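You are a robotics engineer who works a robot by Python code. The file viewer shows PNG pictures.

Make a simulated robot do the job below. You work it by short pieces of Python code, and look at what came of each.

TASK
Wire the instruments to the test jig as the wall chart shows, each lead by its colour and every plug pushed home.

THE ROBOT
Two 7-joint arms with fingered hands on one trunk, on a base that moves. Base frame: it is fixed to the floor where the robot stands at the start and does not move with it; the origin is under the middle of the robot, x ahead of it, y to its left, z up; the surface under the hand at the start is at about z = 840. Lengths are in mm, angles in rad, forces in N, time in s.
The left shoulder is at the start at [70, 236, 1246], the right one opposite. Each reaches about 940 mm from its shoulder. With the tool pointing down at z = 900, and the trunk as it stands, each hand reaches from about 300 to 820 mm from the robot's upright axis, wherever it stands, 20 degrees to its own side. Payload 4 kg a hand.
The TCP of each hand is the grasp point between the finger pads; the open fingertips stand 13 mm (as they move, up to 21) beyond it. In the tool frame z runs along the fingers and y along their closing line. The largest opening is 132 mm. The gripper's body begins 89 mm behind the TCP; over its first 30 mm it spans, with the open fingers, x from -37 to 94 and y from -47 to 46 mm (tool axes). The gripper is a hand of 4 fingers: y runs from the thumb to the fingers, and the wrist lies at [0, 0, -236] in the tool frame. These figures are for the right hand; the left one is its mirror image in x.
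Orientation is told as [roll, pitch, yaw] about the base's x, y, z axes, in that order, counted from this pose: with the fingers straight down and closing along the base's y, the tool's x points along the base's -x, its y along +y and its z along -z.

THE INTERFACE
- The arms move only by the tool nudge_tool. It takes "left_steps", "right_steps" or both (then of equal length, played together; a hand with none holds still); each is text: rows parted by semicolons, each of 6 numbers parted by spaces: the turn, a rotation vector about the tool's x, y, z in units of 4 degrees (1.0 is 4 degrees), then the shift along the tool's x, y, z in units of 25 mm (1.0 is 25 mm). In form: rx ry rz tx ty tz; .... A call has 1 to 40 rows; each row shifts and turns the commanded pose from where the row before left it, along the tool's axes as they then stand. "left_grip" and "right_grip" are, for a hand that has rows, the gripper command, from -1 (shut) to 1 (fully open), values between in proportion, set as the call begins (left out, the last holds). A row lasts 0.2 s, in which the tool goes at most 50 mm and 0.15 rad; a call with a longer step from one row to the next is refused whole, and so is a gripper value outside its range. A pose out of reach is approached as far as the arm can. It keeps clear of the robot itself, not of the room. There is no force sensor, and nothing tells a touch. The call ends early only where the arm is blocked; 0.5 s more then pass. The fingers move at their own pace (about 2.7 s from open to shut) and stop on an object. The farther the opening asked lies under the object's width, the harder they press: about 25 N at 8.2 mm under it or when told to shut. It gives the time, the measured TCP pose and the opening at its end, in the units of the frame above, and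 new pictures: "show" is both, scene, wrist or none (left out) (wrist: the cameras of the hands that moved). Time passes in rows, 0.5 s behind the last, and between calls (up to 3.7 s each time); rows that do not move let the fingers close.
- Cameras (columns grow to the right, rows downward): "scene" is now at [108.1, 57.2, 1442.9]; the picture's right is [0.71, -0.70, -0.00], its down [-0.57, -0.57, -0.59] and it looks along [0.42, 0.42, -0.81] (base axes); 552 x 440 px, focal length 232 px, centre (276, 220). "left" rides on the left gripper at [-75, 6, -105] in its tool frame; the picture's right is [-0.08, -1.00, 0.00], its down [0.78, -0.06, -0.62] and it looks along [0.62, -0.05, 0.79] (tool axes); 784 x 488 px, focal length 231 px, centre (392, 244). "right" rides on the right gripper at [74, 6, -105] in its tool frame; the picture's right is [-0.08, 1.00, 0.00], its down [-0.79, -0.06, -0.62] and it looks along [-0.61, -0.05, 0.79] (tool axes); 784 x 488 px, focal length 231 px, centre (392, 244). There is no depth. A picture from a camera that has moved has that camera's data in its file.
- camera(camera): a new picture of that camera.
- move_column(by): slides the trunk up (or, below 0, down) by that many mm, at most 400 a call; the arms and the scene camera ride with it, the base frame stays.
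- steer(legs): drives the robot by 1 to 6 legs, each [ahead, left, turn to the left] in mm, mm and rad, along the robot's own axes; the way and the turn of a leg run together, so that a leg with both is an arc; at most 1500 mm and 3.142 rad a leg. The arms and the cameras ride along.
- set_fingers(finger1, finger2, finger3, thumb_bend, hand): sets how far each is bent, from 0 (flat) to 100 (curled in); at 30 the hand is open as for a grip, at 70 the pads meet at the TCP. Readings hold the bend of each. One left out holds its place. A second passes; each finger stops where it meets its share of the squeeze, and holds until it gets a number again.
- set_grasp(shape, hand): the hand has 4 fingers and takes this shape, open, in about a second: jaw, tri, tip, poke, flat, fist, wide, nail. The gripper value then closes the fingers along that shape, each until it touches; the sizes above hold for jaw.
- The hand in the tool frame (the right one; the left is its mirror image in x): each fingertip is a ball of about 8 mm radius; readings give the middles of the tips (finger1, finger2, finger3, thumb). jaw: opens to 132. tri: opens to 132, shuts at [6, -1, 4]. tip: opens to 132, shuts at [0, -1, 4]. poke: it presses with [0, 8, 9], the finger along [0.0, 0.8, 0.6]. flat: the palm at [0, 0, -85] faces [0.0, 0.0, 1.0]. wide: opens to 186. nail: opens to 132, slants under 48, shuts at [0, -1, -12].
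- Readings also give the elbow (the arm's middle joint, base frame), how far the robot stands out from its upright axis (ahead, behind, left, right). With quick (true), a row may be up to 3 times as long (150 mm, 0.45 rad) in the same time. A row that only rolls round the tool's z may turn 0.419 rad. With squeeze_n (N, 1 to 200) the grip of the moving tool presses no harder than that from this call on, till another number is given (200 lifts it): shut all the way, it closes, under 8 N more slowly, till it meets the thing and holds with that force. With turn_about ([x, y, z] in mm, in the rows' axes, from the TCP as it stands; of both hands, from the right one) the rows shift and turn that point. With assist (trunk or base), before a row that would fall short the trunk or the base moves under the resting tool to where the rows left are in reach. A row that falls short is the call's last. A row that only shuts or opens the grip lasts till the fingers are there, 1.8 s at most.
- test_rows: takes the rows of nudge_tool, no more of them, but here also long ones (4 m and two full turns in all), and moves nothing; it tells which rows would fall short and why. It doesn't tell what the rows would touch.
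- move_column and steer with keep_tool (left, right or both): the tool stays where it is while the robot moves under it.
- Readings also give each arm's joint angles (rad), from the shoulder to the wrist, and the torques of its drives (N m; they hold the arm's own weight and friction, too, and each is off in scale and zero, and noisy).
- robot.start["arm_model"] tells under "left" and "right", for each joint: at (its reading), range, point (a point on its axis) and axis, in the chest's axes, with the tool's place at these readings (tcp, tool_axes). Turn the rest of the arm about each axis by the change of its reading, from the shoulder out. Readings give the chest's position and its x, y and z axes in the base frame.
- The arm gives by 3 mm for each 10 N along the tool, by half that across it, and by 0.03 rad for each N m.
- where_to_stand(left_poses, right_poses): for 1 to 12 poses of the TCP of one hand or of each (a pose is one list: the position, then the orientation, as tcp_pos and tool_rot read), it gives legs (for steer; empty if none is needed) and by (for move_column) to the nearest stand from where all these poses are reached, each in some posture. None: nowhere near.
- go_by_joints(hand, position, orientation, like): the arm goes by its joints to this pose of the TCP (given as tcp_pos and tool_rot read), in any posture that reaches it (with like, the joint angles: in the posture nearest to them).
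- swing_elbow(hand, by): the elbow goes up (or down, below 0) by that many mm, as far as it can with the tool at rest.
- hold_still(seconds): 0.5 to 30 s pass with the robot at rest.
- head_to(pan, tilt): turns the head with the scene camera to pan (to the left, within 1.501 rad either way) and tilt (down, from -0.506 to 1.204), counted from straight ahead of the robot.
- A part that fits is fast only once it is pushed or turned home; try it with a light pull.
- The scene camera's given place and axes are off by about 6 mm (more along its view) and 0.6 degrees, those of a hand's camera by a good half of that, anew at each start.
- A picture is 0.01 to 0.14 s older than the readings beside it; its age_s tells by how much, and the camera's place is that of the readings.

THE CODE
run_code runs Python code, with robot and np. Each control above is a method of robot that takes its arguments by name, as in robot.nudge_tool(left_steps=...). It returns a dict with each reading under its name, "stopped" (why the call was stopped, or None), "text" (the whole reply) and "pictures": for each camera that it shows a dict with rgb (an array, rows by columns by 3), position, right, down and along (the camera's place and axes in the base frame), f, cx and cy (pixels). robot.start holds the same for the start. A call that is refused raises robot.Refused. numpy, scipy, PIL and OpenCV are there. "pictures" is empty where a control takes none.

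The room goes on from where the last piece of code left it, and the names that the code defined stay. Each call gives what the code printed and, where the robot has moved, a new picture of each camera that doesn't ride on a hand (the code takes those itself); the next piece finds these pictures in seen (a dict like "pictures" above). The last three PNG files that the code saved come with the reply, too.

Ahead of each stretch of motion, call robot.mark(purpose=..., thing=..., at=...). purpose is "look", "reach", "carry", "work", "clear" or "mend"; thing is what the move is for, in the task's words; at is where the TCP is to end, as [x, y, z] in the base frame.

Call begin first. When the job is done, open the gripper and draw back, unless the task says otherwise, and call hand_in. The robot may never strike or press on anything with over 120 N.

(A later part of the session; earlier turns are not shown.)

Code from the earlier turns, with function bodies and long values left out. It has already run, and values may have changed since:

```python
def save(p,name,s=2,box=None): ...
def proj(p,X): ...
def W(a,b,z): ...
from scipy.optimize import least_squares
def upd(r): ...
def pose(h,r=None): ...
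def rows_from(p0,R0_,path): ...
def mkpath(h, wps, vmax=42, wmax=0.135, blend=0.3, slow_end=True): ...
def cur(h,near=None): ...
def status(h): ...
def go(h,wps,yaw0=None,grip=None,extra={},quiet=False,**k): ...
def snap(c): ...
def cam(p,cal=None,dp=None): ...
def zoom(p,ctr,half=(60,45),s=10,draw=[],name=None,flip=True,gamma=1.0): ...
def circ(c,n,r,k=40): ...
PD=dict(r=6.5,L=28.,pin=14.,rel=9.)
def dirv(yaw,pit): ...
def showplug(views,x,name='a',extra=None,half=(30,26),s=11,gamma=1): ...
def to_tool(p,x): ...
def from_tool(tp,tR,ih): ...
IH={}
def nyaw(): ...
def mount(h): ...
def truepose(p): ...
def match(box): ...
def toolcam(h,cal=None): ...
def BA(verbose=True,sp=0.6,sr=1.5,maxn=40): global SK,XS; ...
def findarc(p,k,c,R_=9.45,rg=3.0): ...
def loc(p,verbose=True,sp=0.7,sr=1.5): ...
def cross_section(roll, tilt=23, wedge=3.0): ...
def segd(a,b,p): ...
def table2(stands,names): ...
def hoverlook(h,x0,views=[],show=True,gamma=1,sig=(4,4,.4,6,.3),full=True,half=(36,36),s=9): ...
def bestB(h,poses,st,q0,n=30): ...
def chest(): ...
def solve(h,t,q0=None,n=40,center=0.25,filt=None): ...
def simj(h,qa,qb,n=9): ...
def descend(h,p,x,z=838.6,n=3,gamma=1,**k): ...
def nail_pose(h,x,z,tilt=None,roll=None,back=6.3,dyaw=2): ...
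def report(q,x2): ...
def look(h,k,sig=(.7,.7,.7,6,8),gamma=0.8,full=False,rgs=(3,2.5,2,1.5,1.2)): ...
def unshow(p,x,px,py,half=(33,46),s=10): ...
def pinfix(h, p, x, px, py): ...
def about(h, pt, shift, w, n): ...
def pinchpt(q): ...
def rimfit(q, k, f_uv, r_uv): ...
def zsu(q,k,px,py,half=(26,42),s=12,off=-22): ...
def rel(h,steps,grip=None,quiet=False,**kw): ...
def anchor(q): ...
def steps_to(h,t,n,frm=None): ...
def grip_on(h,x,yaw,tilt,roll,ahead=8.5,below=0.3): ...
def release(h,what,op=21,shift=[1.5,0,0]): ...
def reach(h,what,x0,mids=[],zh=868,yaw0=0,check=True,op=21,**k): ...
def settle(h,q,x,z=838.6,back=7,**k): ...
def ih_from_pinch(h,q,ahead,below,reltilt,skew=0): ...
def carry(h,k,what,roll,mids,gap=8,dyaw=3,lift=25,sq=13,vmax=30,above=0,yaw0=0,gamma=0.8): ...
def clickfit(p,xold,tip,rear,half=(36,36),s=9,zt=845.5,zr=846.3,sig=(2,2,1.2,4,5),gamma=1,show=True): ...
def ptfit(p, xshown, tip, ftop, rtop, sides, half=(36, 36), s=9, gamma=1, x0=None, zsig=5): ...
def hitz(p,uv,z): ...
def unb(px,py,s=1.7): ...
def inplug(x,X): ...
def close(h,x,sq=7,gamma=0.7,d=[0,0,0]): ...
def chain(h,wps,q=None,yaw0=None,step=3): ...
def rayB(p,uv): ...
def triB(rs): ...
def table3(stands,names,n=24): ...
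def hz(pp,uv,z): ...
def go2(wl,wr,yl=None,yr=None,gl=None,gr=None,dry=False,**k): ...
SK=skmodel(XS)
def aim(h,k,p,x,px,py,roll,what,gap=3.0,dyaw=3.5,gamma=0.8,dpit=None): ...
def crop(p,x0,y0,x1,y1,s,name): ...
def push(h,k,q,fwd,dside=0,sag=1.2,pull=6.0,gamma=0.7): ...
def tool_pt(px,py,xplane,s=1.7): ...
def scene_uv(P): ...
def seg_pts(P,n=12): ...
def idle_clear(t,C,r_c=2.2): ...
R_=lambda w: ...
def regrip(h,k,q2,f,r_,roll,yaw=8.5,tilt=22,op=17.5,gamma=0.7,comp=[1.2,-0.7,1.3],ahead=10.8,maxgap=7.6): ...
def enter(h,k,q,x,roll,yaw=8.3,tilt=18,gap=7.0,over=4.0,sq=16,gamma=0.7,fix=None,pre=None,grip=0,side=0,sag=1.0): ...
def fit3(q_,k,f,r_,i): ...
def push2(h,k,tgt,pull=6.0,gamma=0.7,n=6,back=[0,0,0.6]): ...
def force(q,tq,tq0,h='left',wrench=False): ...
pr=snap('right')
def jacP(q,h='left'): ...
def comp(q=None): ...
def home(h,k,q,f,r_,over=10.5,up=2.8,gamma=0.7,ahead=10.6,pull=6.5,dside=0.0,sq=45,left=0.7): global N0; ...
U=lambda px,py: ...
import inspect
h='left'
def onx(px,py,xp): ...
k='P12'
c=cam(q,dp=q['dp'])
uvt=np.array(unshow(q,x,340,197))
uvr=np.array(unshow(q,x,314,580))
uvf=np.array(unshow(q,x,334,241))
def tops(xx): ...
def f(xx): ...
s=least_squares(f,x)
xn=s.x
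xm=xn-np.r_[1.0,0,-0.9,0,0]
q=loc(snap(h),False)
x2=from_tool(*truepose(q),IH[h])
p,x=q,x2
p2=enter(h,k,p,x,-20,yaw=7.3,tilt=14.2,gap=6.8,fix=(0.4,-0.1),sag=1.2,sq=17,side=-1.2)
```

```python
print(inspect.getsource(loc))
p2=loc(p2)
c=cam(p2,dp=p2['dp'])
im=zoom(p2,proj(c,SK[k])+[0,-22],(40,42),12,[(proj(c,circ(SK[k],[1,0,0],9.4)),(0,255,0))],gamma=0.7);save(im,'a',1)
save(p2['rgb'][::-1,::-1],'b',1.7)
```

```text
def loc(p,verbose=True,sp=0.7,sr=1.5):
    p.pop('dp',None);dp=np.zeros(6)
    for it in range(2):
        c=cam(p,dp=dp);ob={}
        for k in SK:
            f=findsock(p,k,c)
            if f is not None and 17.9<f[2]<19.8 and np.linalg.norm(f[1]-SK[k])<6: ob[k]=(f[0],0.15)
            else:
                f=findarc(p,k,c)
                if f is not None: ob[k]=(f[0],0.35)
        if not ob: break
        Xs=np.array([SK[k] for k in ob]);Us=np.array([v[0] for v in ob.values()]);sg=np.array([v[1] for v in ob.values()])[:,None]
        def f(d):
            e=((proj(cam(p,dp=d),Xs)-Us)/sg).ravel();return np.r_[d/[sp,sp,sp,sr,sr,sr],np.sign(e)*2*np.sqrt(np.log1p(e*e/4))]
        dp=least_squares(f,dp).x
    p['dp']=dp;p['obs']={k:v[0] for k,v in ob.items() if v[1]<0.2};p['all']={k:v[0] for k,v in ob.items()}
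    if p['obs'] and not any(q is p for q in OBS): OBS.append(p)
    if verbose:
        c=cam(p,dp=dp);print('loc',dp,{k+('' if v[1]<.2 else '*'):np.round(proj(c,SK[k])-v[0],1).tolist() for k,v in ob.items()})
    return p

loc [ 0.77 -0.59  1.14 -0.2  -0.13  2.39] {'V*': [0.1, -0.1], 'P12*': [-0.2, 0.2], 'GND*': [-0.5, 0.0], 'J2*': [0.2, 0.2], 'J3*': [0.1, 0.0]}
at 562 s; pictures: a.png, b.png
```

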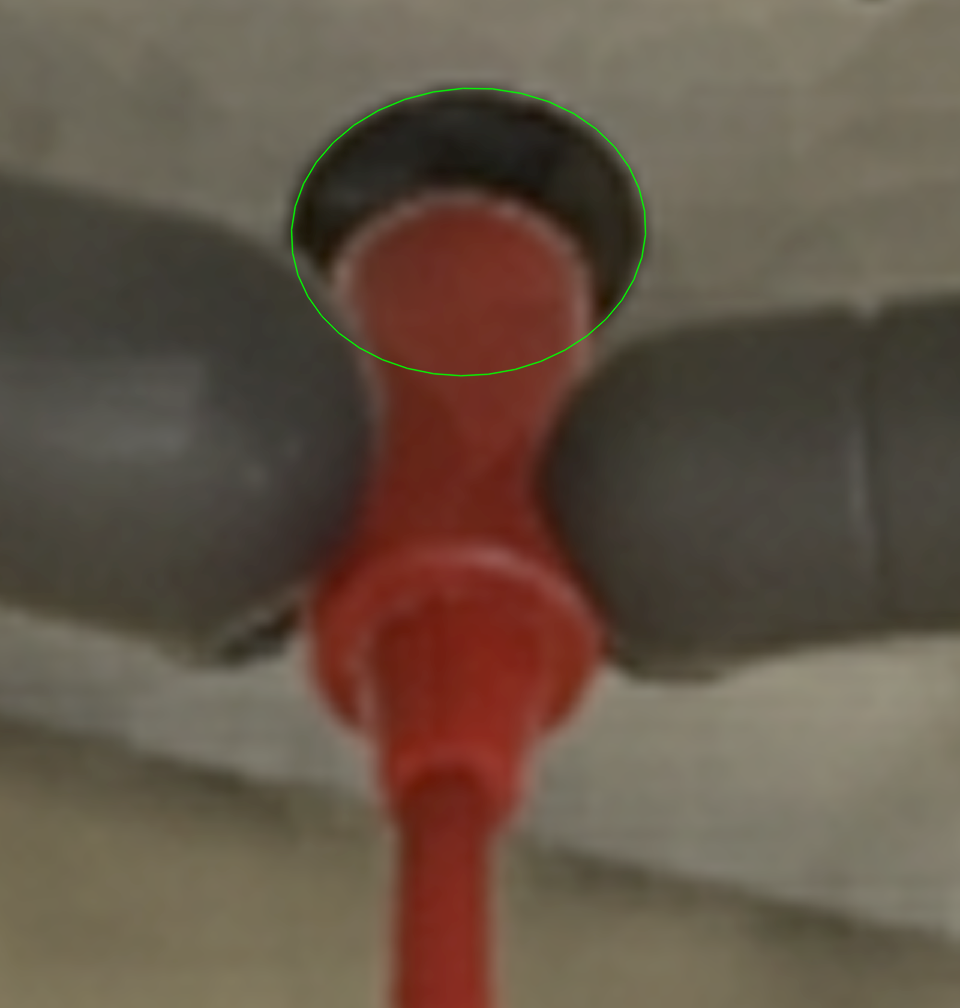

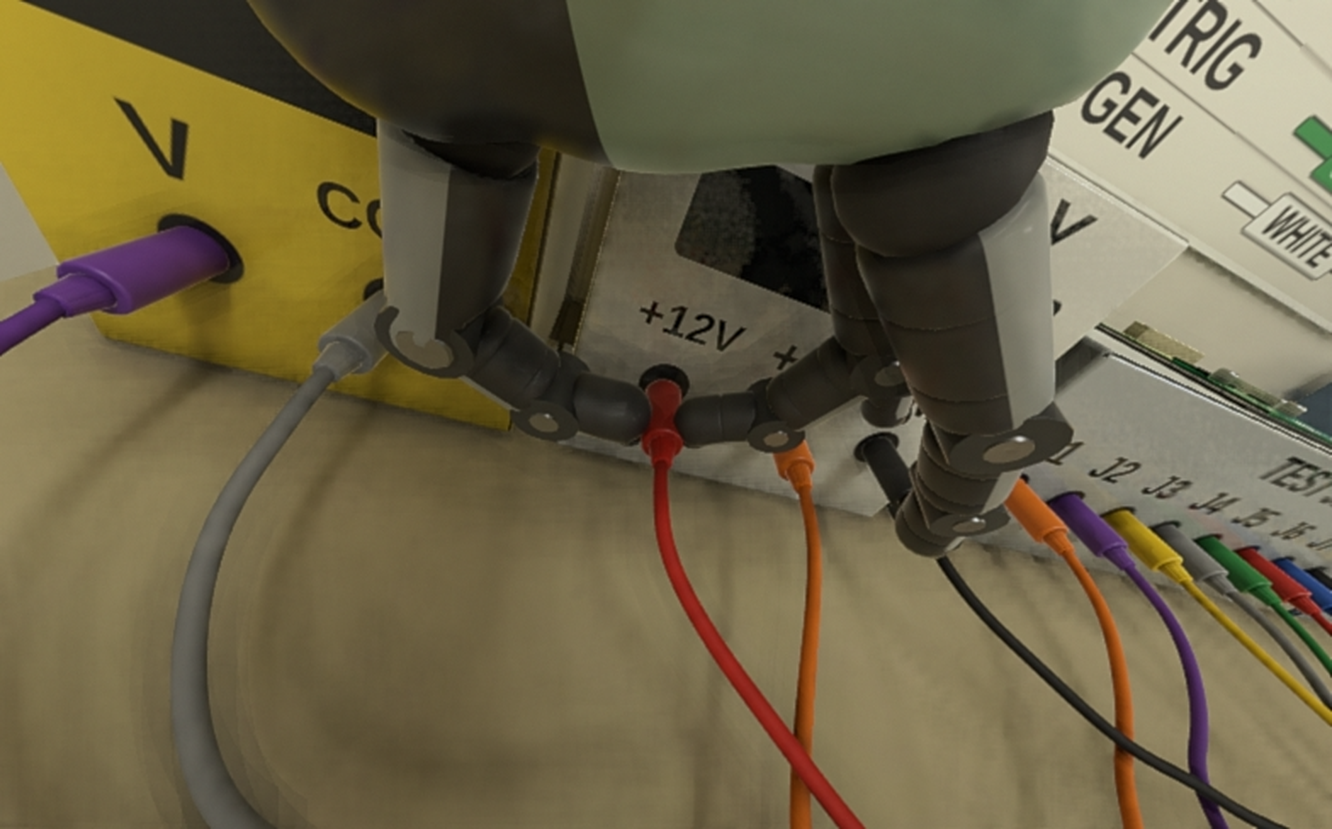

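```python
p4=regrip(h,k,p2,(462,196),(458,557),-20)
```

```text
gap 5.4 yaw -3.7 pitch -0.5 res [-0.13 -0.    0.01  0.  ]
true [703.87 622.57 882.64] plug [710.81 623.9  884.96  -3.7   -0.47] ahead of pinch 8.8 side 0.6 below 7.4 skew -3.6 rel tilt 13.3
left t 563.9 pose [703.1 619.5 876.8  -8.6  21.9 -19.9] open 17.7 q [ 1.58  0.94 -2.01  0.89 -0.82  0.63  0.1 ] elbow [ 330.  635. 1239.] stopped None
   tips [[-23.2, 101.0, -11.9], [0.6, 17.0, -11.3], [22.5, 101.5, -10.7], [0.4, -19.0, -12.0]] tq [17.36, -0.37, 5.4, -2.11, 0.62, 0.53, -0.05]
true [703.88 620.39 876.13] miss [-0.11 -2.1  -1.23]
at 564 s; pictures: scene, a.png
```

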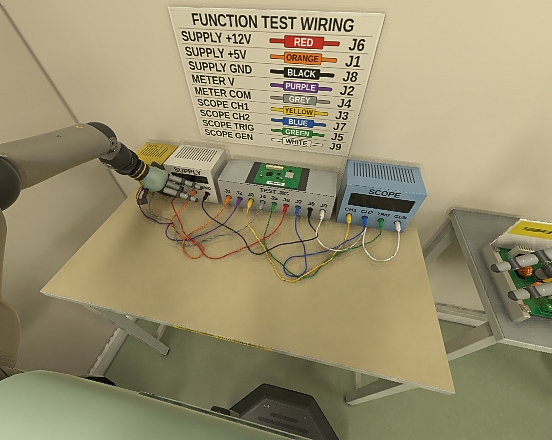

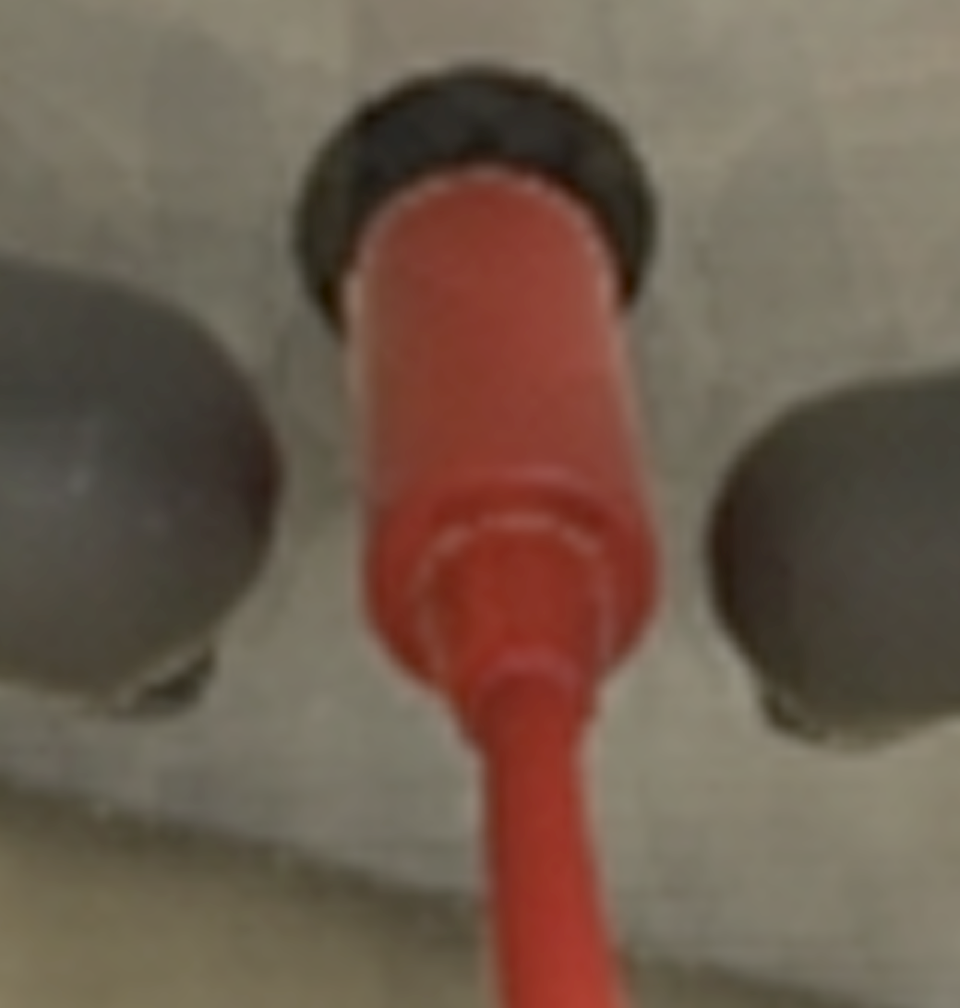

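```python
p6,p8=home(h,k,p4,(486,170),(515,474),ahead=10.8,dside=-2.3,over=13,up=2.4,pull=6)
```

```text
gap 5.0 yaw -0.5 pitch 0.9 res [ 0.1 -0.  -0.   0. ]
true [703.88 620.39 876.13] plug [711.2  622.85 884.5   -0.47   0.94] ahead of pinch 10.6 side 1.1 below 2.6 skew -7.2 rel tilt 18.2
fix [ 0.27 -1.98 -0.72]
held at [704.58 617.96 874.33] wanted [704.14 618.41 875.41] [21.0, 74.0, 1.0, 91.0]
pushed to [713.17 618.1  872.59] cmd [724.35 615.89 876.73] advance 8.6 of 6.8 [21.0, 74.0, 1.0, 91.0] force [17.1  2.7  5.9]
pulled [710.9  617.48 872.88] force [-7.5 -1.4  1.9]
at 569 s; pictures: scene, a.png
```

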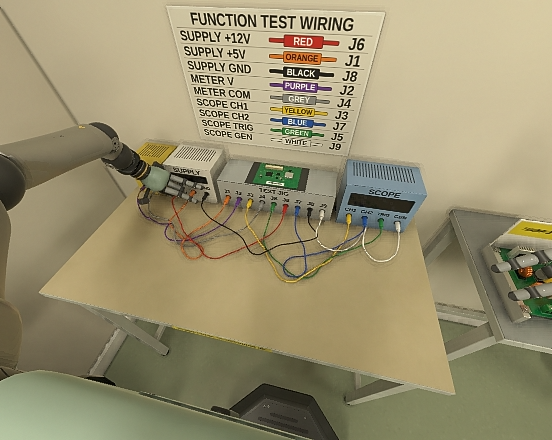

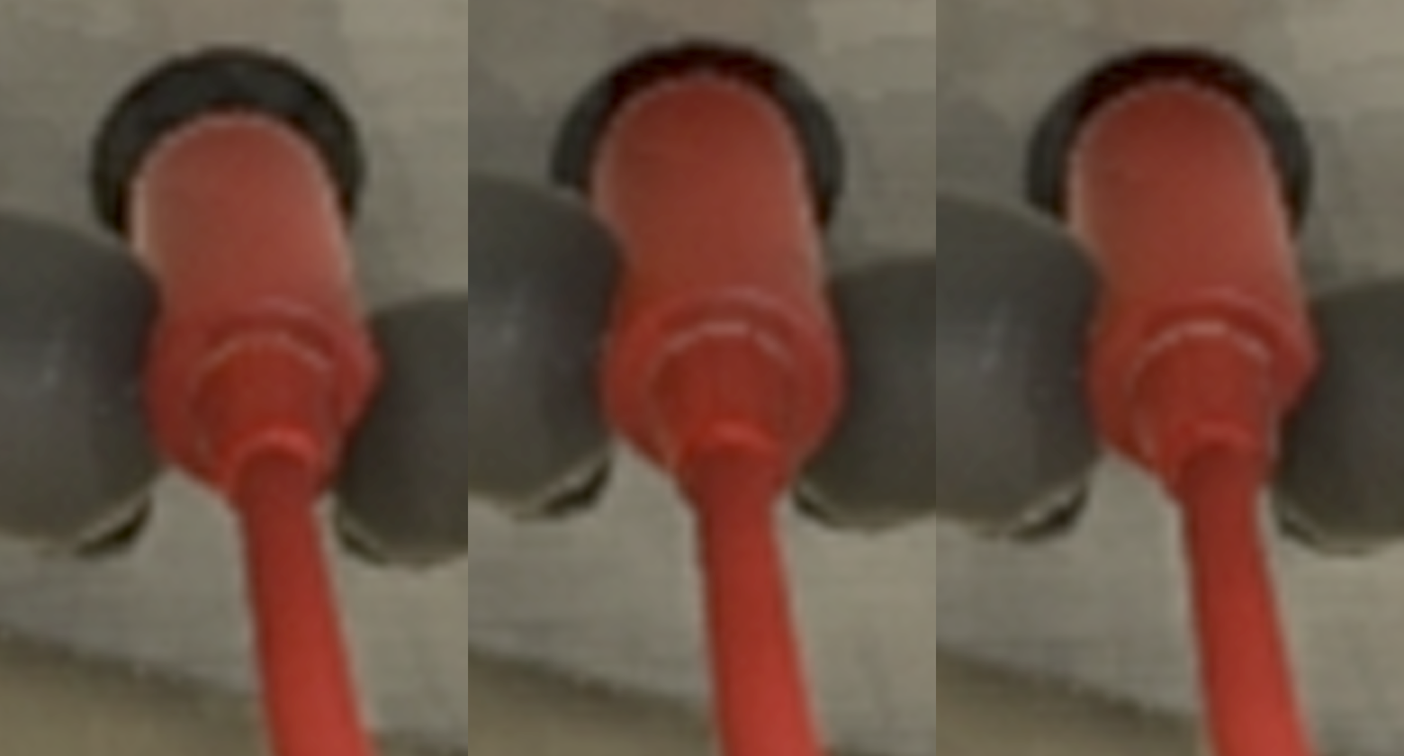

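```python
release(h,'red plug in SUPPLY +12V',op=17,shift=[4.0,0.3,0.8])
pa=loc(snap(h))
c0=cur(h)
go(h,[c0+[-20,-1,38,0,-1,1],[630,590,945,-14,22,-12]],wmax=0.146)
pb=loc(snap(h));save(pb['rgb'][::-1,::-1],'b',1.9)
save(pa['rgb'][::-1,::-1],'a',1.9)
```

```text
loc [-0.5   0.27 -0.17 -0.81 -0.    1.41] {'V*': [0.1, -0.2], 'P12*': [-0.1, 0.1], 'GND*': [-0.2, 0.0], 'J2*': [0.2, 0.1], 'J3*': [-0.1, 0.0]}
left t 571.7 pose [630.  592.5 947.4 -13.9  22.2 -12. ] open 17.5 q [ 1.82  1.24 -1.95  1.47 -1.03  0.28  0.1 ] elbow [ 242.  690. 1272.] stopped None
   tips [[-22.9, 102.0, -12.2], [0.1, 16.3, -10.7], [23.7, 101.0, -10.2], [0.4, -18.3, -13.0]] tq [14.16, -3.15, 7.66, -0.74, 0.57, 0.38, -0.05]
loc [ 0.17  0.52 -0.15 -0.16  0.02  1.59] {'V*': [0.1, -0.1], 'COM*': [0.1, -0.1], 'P5*': [-0.4, 0.1], 'J2*': [0.5, 0.2]}
at 572 s; pictures: scene, b.png, a.png
```

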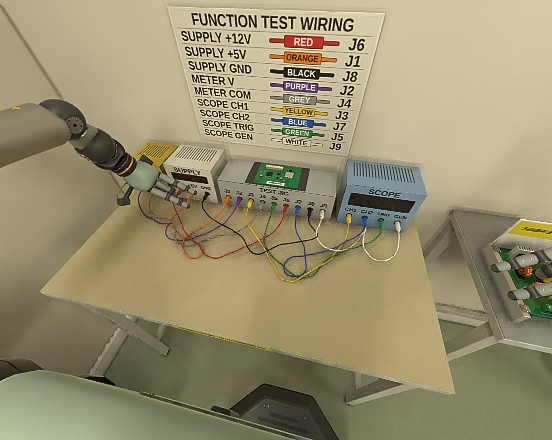

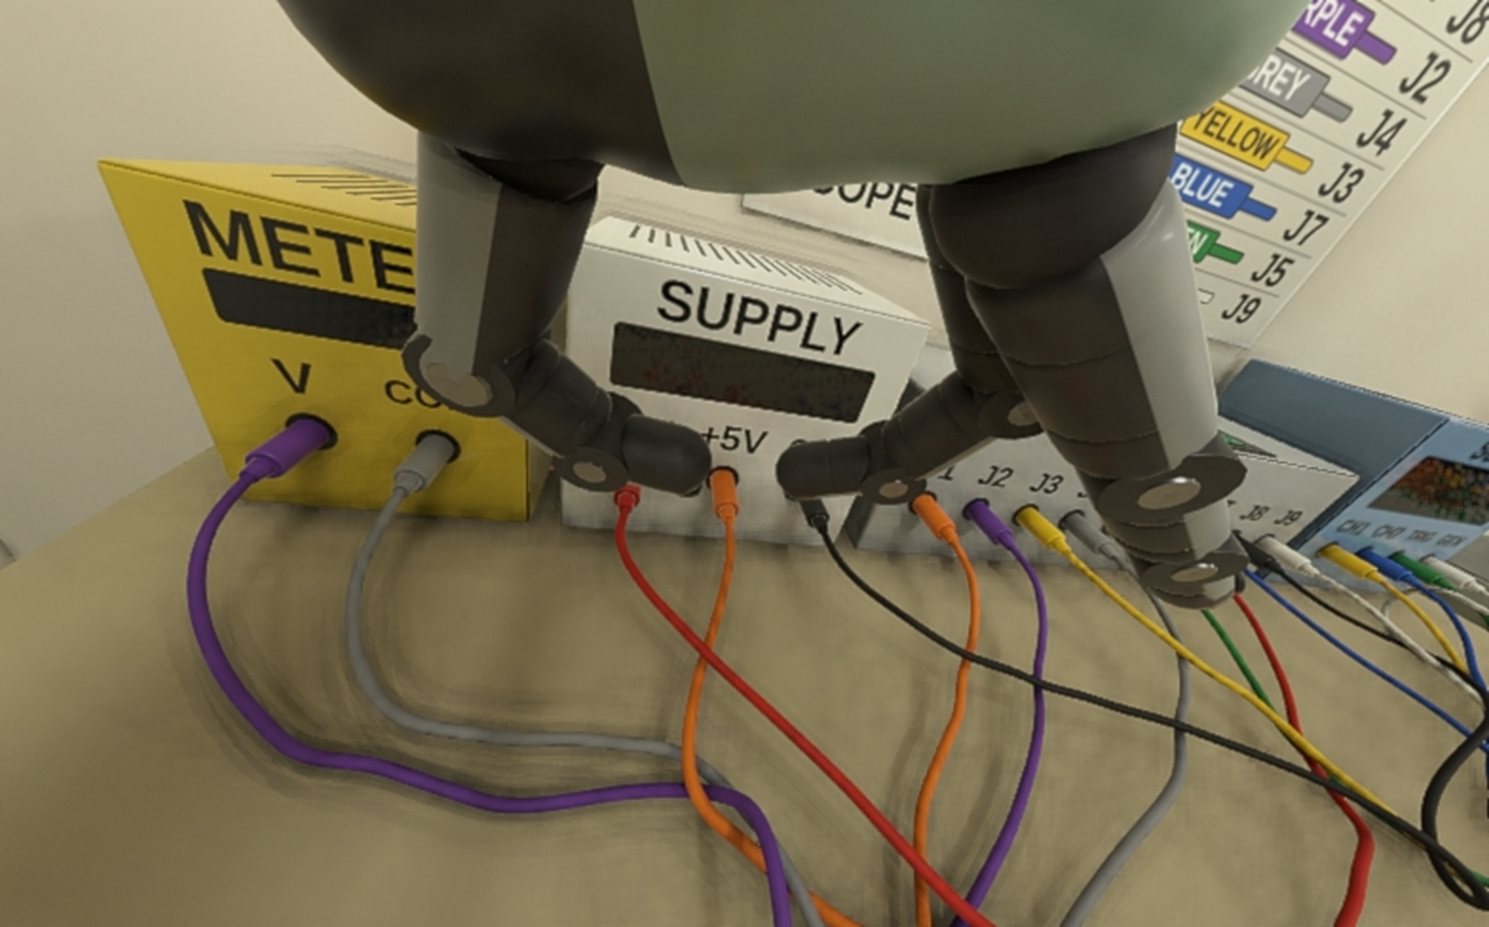

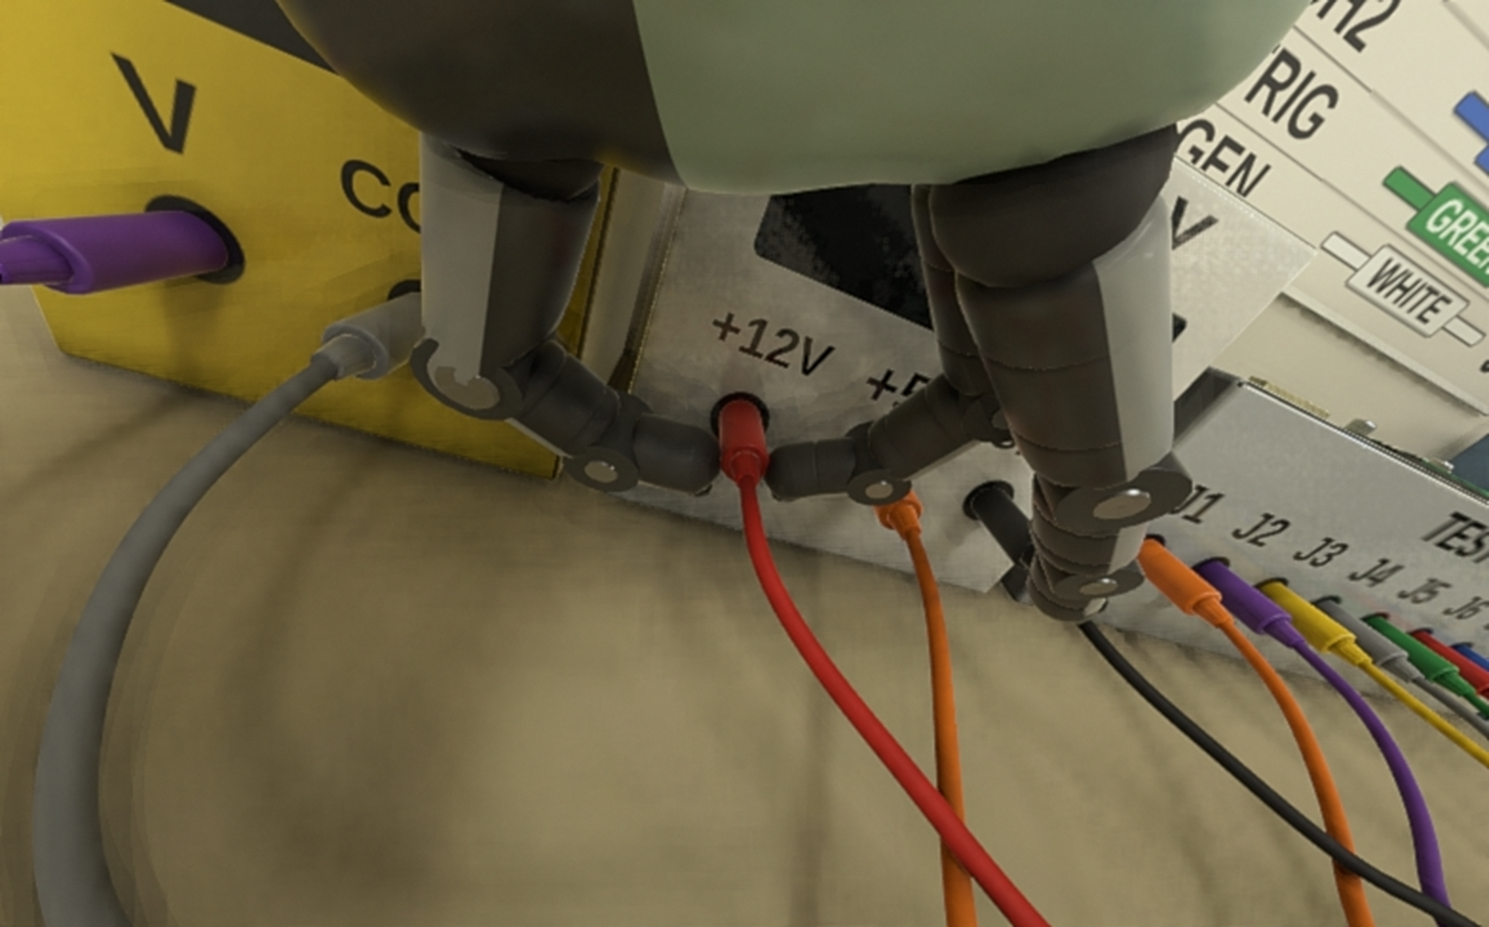

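```python
def chk(p_,ks,half=(30,26),s=6,gamma=0.7):
    c=cam(p_,dp=p_.get('dp'));ims=[]
    for kk in ks:
        d=dirv(nyaw(),0);ov=[(proj(c,circ(SK[kk],d,9.4)),(255,0,255)),(proj(c,circ(SK[kk]-d*26.5,d,6.2)),(0,255,0)),(proj(c,circ(SK[kk]-d*35.0,d,3.2)),(0,255,255))]
        ctr=proj(c,SK[kk]-d*17)
        ims.append(np.vstack([np.array(zoom(p_,ctr,half,s,[],gamma=gamma)),np.array(zoom(p_,ctr,half,s,ov,gamma=gamma))]))
    return np.hstack(ims)
save(chk(pb,['V','COM','P5','GND'],half=(36,32),s=5),'a',1)
save(chk(pa,['J1','J2','J3','J4','J5'],half=(36,32),s=4.2),'b',1)
pr=loc(snap('right'));save(pr['rgb'][::-1,::-1],'c',1.8)
```

```text
Traceback (most recent call last):
  File "code322", line 9, in <module>
    save(chk(pa,['J1','J2','J3','J4','J5'],half=(36,32),s=4.2),'b',1)
         ~~~^^^^^^^^^^^^^^^^^^^^^^^^^^^^^^^^^^^^^^^^^^^^^^^^^^
  File "code322", line 6, in chk
    ims.append(np.vstack([np.array(zoom(p_,ctr,half,s,[],gamma=gamma)),np.array(zoom(p_,ctr,half,s,ov,gamma=gamma))]))
                                   ~~~~^^^^^^^^^^^^^^^^^^^^^^^^^^^^^^
  File "code12", line 17, in zoom
    im=cv2.warpAffine(p['rgb'],M,(w*s,h*s),flags=cv2.INTER_CUBIC|cv2.WARP_INVERSE_MAP)
cv2.error: OpenCV(4.12.0) :-1: error: (-5:Bad argument) in function 'warpAffine'
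> Overload resolution failed:
>  - Can't parse 'dsize'. Sequence item with index 0 has a wrong type
>  - Can't parse 'dsize'. Sequence item with index 0 has a wrong type
at 572 s; pictures: a.png
```

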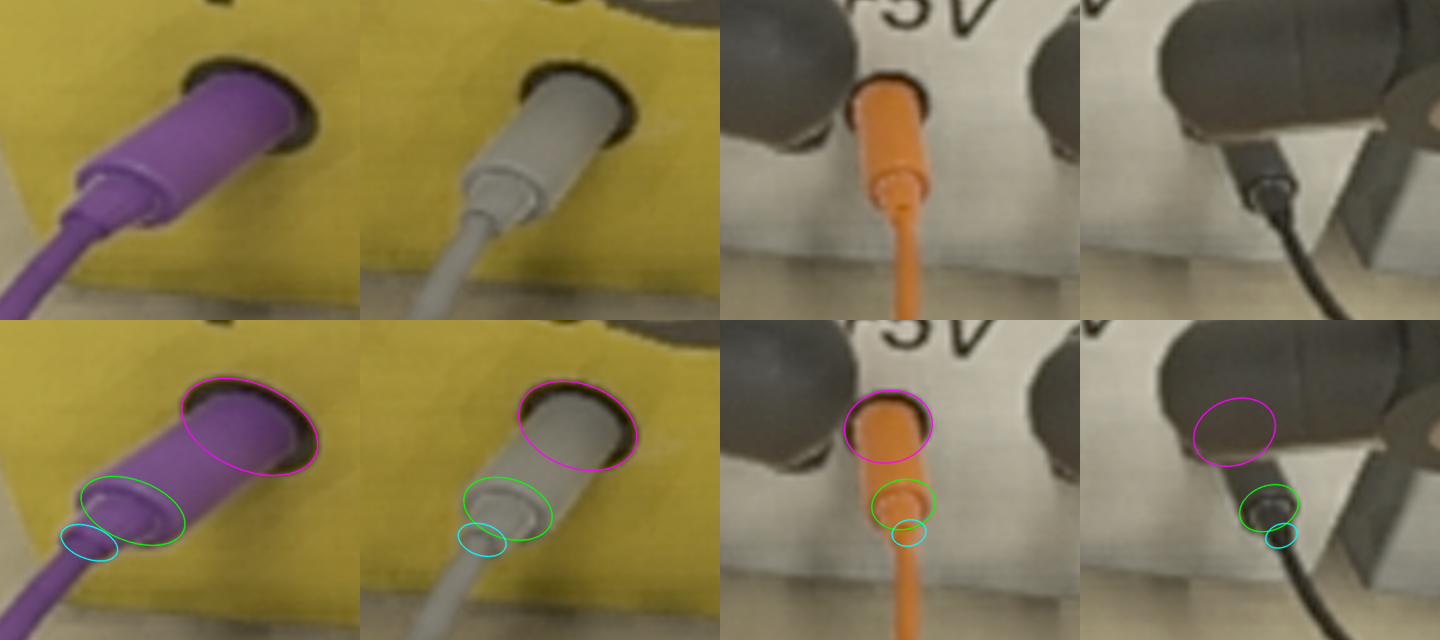

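```python
save(chk(pa,['J1','J2','J3','J4','J5'],half=(36,32),s=4),'a',1)
pr=loc(snap('right'));save(pr['rgb'][::-1,::-1],'c',1.8)
save(chk(pb,['J8','J9','CH1','CH2','TRIG'],half=(24,20),s=6),'b',1)
```

```text
loc [0. 0. 0. 0. 0. 0.] {}
at 572 s; pictures: a.png, c.png, b.png
```

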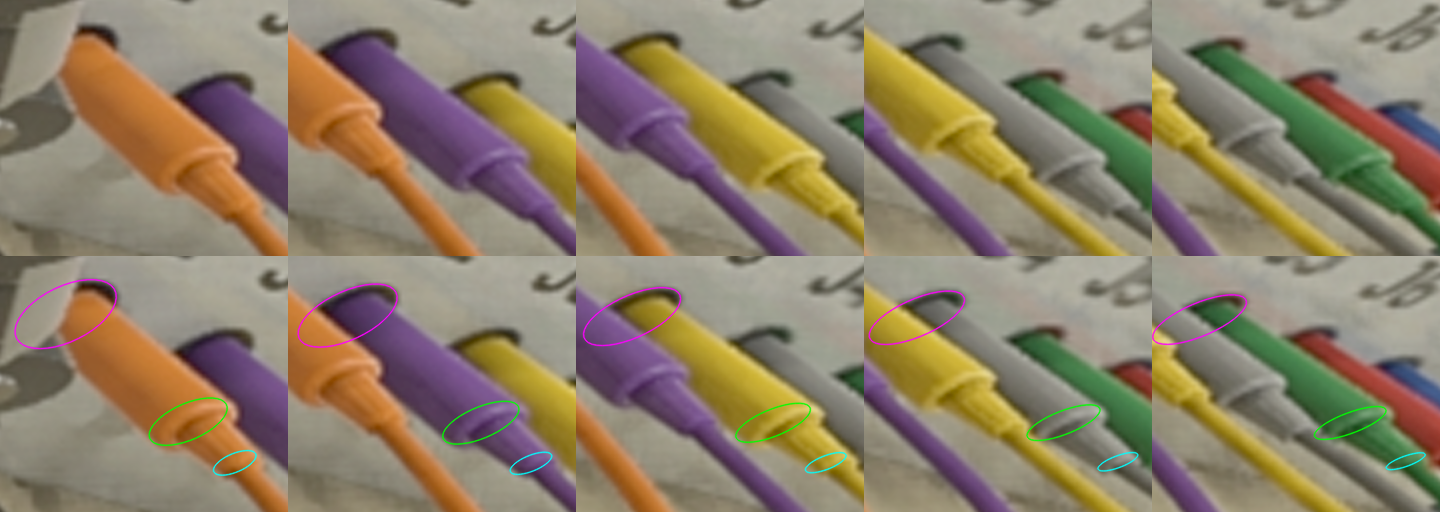

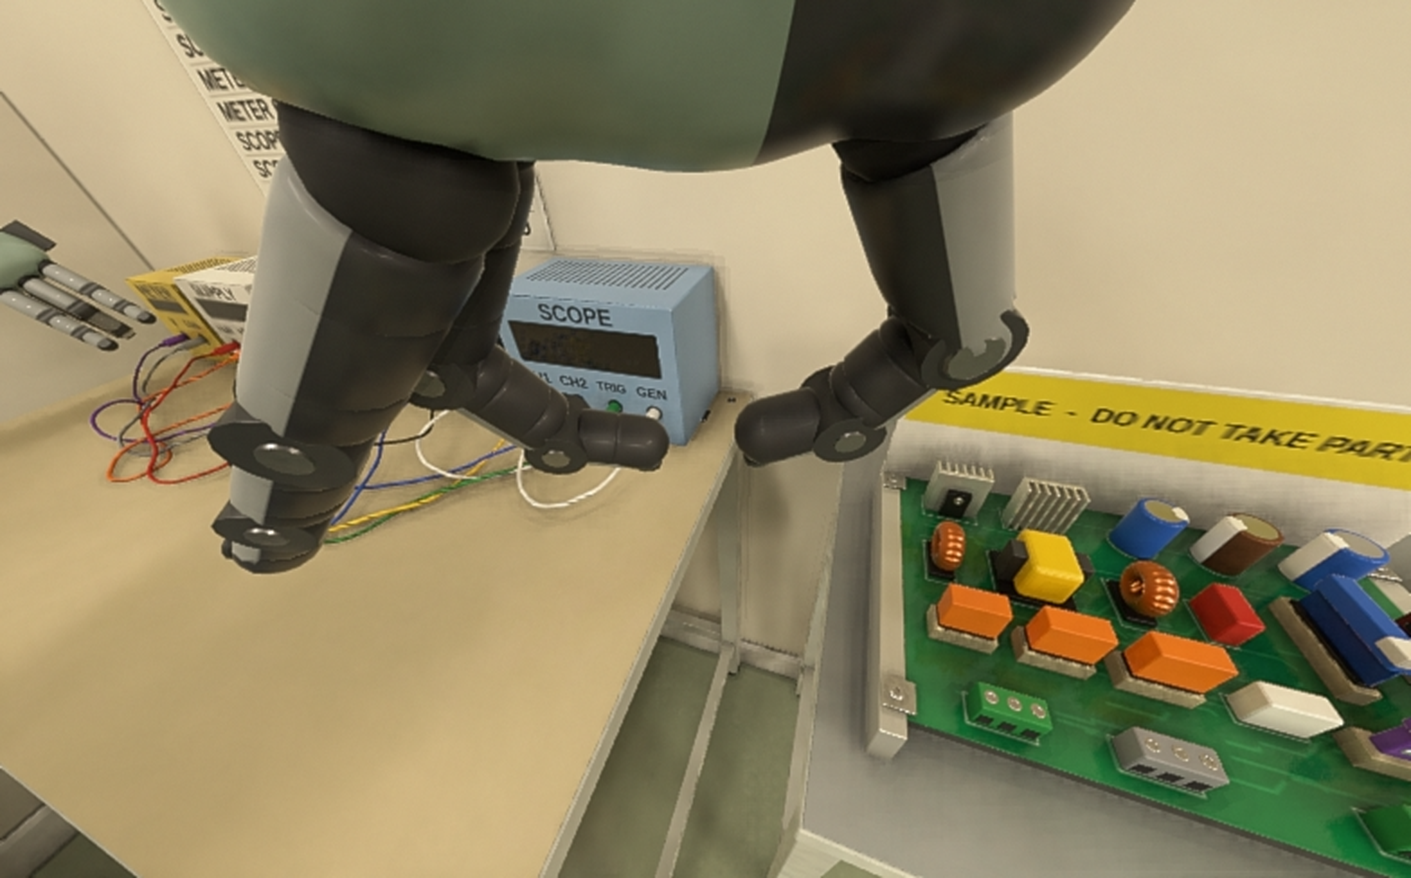

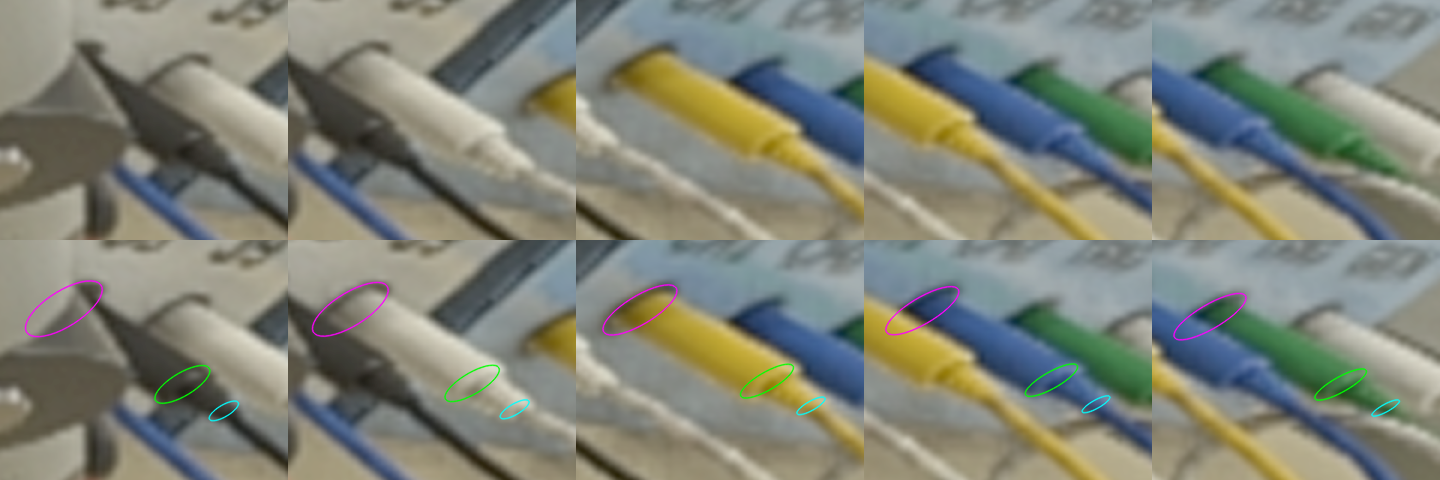

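```python
save(np.hstack([chk(p2,['J6','J7'],half=(30,24),s=6),chk(pb,['GEN'],half=(30,24),s=6),chk(pa,['P12'],half=(45,36),s=4)]),'a',1)
tgt=[470,560,1060,-14,18,-4]
path,X=mkpath(h,[cur(h),tgt]);rows=rows_from(*pose(h),path);print(len(rows))
r=robot.test_rows(left_steps='; '.join(rows));print(r['text'])
if 'every row' in r['text']:
    robot.mark(purpose='clear',thing='the wired test jig',at=W(*tgt[:3]).tolist())
    upd(robot.nudge_tool(left_steps='; '.join(rows),right_steps='; '.join(['0 0 0 0 0 0']*len(rows)),left_grip=1,right_grip=1))
    status('left');status('right')
    ps=snap('scene');crop(ps,115,0,445,300,4,'b')
```

```text
6
left hand would fall short: row 6 (row 6: joint 3, 5 at its end (1 is at the shoulder); short by 14.0 mm and 0.017 rad; another posture of the arm reaches the last pose; with assist the robot looks for a place from which the rows are in reach)
left fingertips at the last pose, as now bent (base frame): [[246.0, 579.0, 1070.0], [261.0, 667.0, 1069.0], [290.0, 585.0, 1082.0], [257.0, 702.0, 1069.0]]
at 572 s; pictures: scene, a.png
```

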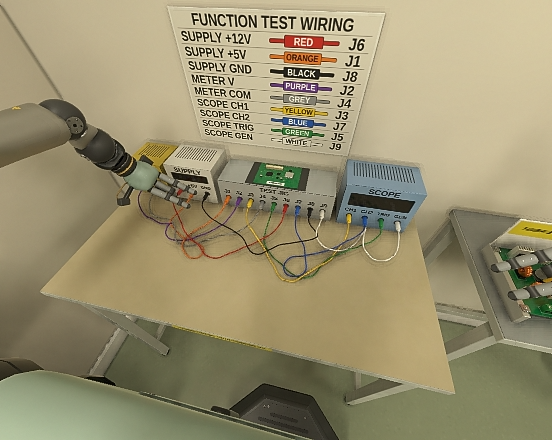

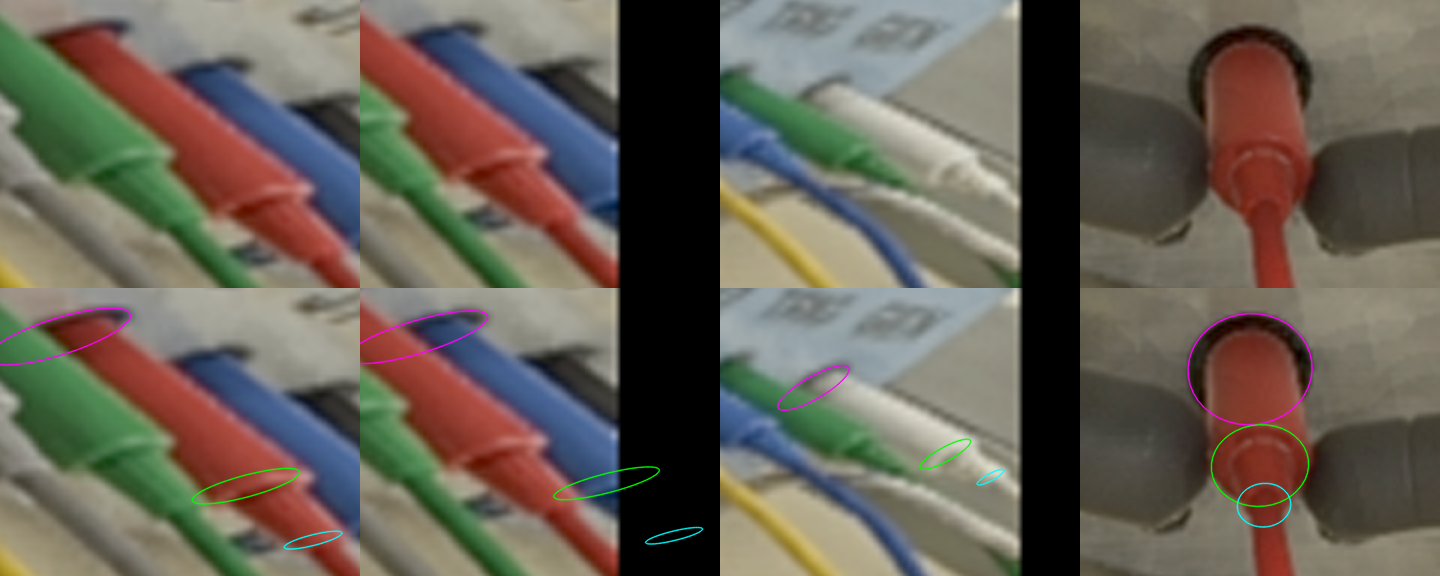

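```python
tgt=[505,560,1035,-14,24,-16]
path,X=mkpath(h,[cur(h),tgt],vmax=25);rows=rows_from(*pose(h),path);print(len(rows))
r=robot.test_rows(left_steps='; '.join(rows));print(r['text'])
if 'every row' in r['text']:
    robot.mark(purpose='clear',thing='the wired test jig',at=W(*tgt[:3]).tolist())
    upd(robot.nudge_tool(left_steps='; '.join(rows),right_steps='; '.join(['0 0 0 0 0 0']*len(rows)),left_grip=1,right_grip=1))
    status('left');status('right')
    ps=snap('scene');crop(ps,115,0,445,300,4,'b')
    pf=loc(snap(h));save(pf['rgb'][::-1,::-1],'a',1.9)
```

```text
8
every row is in reach
left fingertips at the last pose, as now bent (base frame): [[278.0, 594.0, 1063.0], [292.0, 681.0, 1047.0], [321.0, 603.0, 1079.0], [289.0, 715.0, 1039.0]]
left t 573.8 pose [ 505.9  560.3 1034.9  -13.9   23.9  -16.4] open 130.4 q [ 1.98  1.6  -1.75  1.95 -1.32  0.28  0.25] elbow [ 124.  718. 1251.] stopped None
   tips [[-22.9, 102.0, -12.2], [0.5, 73.7, 5.0], [23.7, 101.0, -10.2], [-0.1, -74.4, 4.8]] tq [7.56, -5.32, 7.16, -0.49, 0.63, 0.38, -0.06]
right t 573.8 pose [ 463.7 -274.3 1071.2   22.3   13.2    1.7] open 131.3 q [ 2.84  1.35 -2.54  2.12 -1.47  0.3   0.3 ] elbow [ 147. -435. 1327.] stopped None
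   tips [[23.5, 102.5, -13.0], [0.2, 74.9, 5.0], [-22.9, 103.3, -11.6], [0.3, -72.5, 3.6]] tq [6.51, -13.98, 6.98, -2.31, 0.37, -0.04, 0.07]
loc [0. 0. 0. 0. 0. 0.] {}
at 574 s; pictures: scene, b.png, a.png
```

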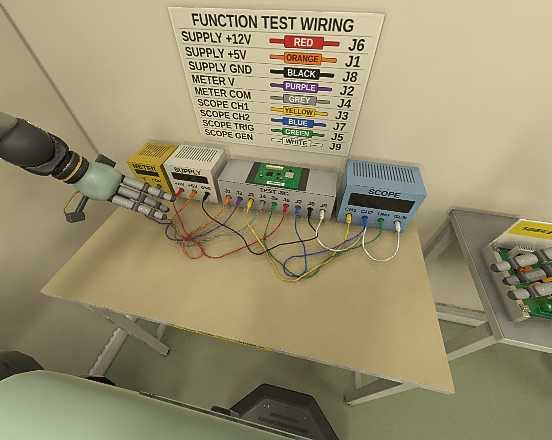

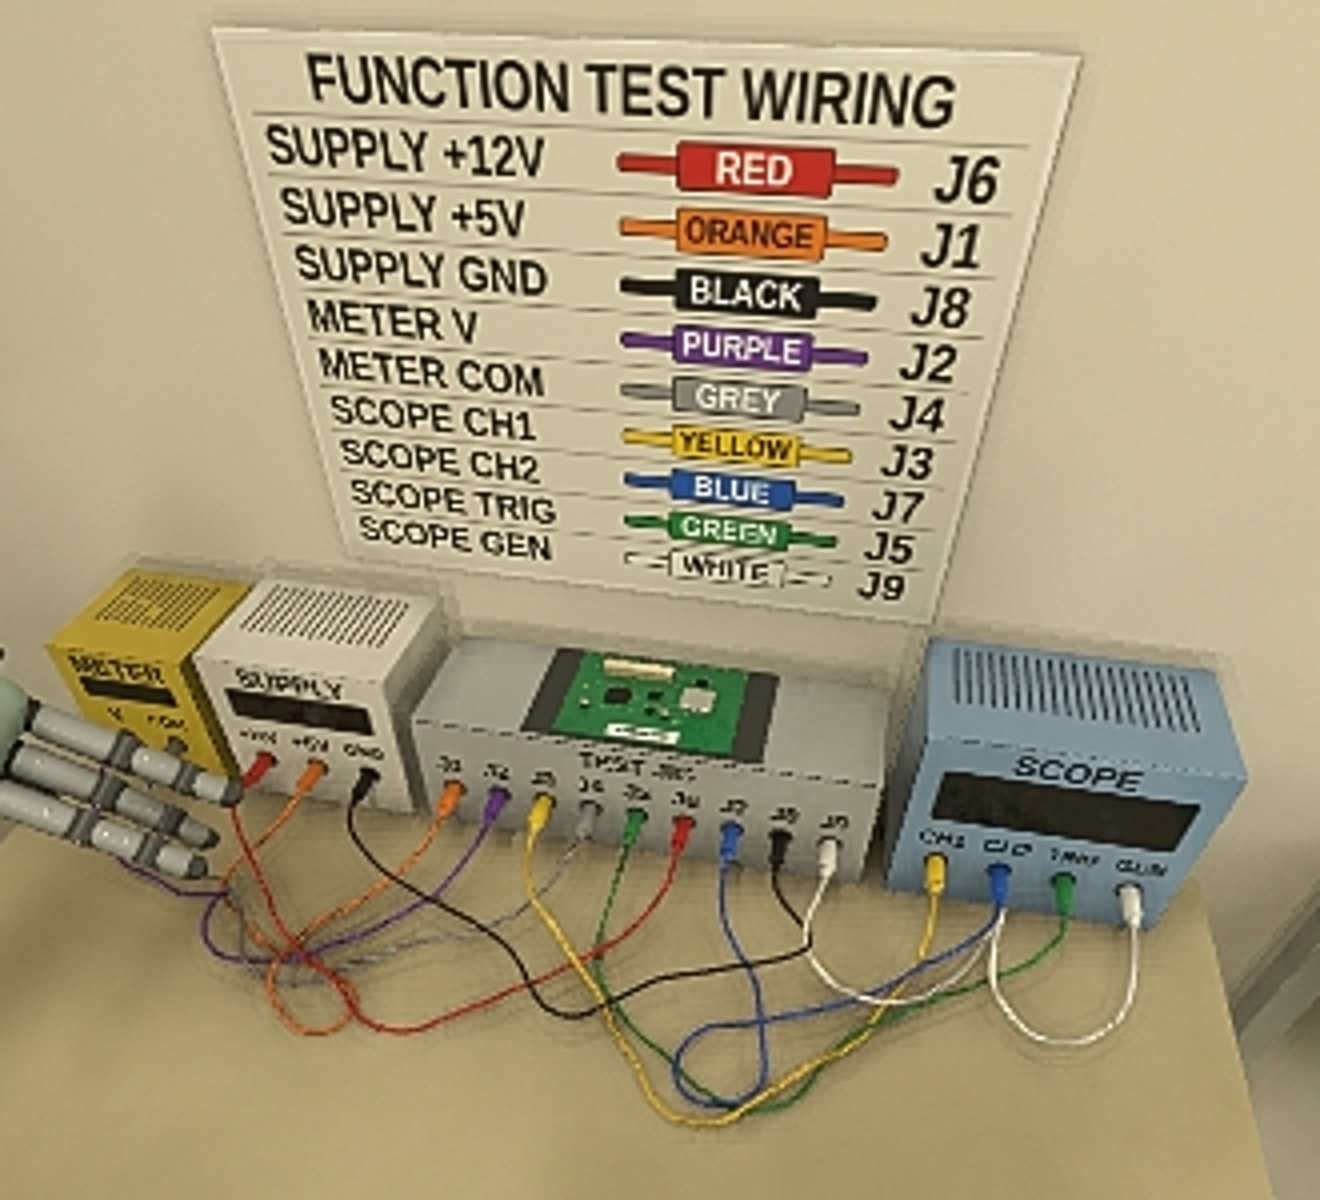

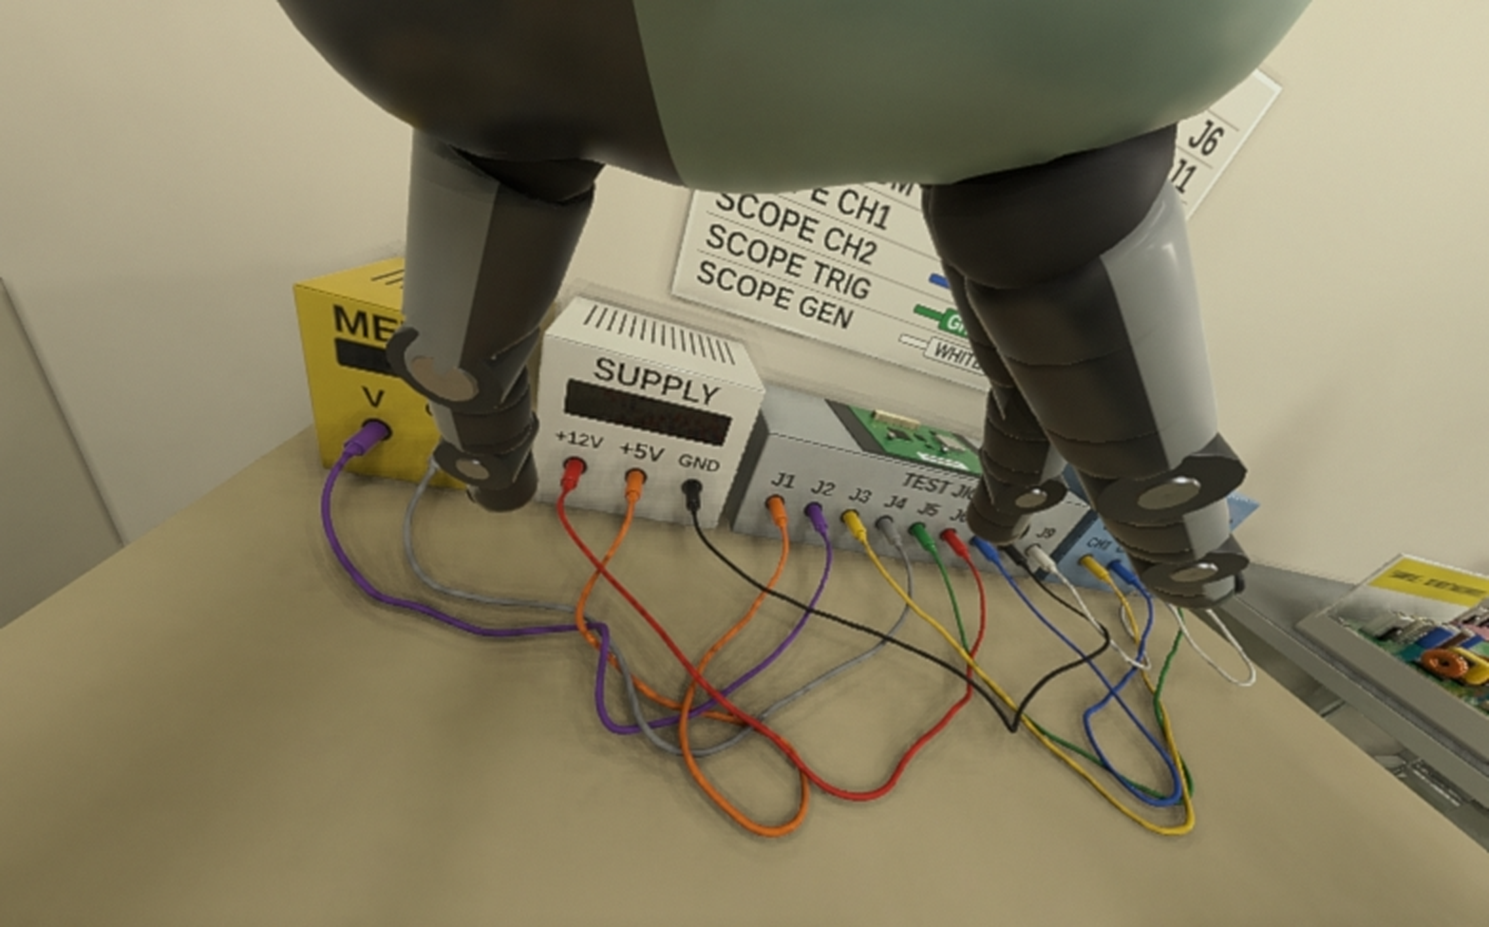

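```python
save(chk(pf,['P12','P5','GND','J1'],half=(18,18),s=10),'a',1)
```

```text
at 574 s; pictures: a.png
```

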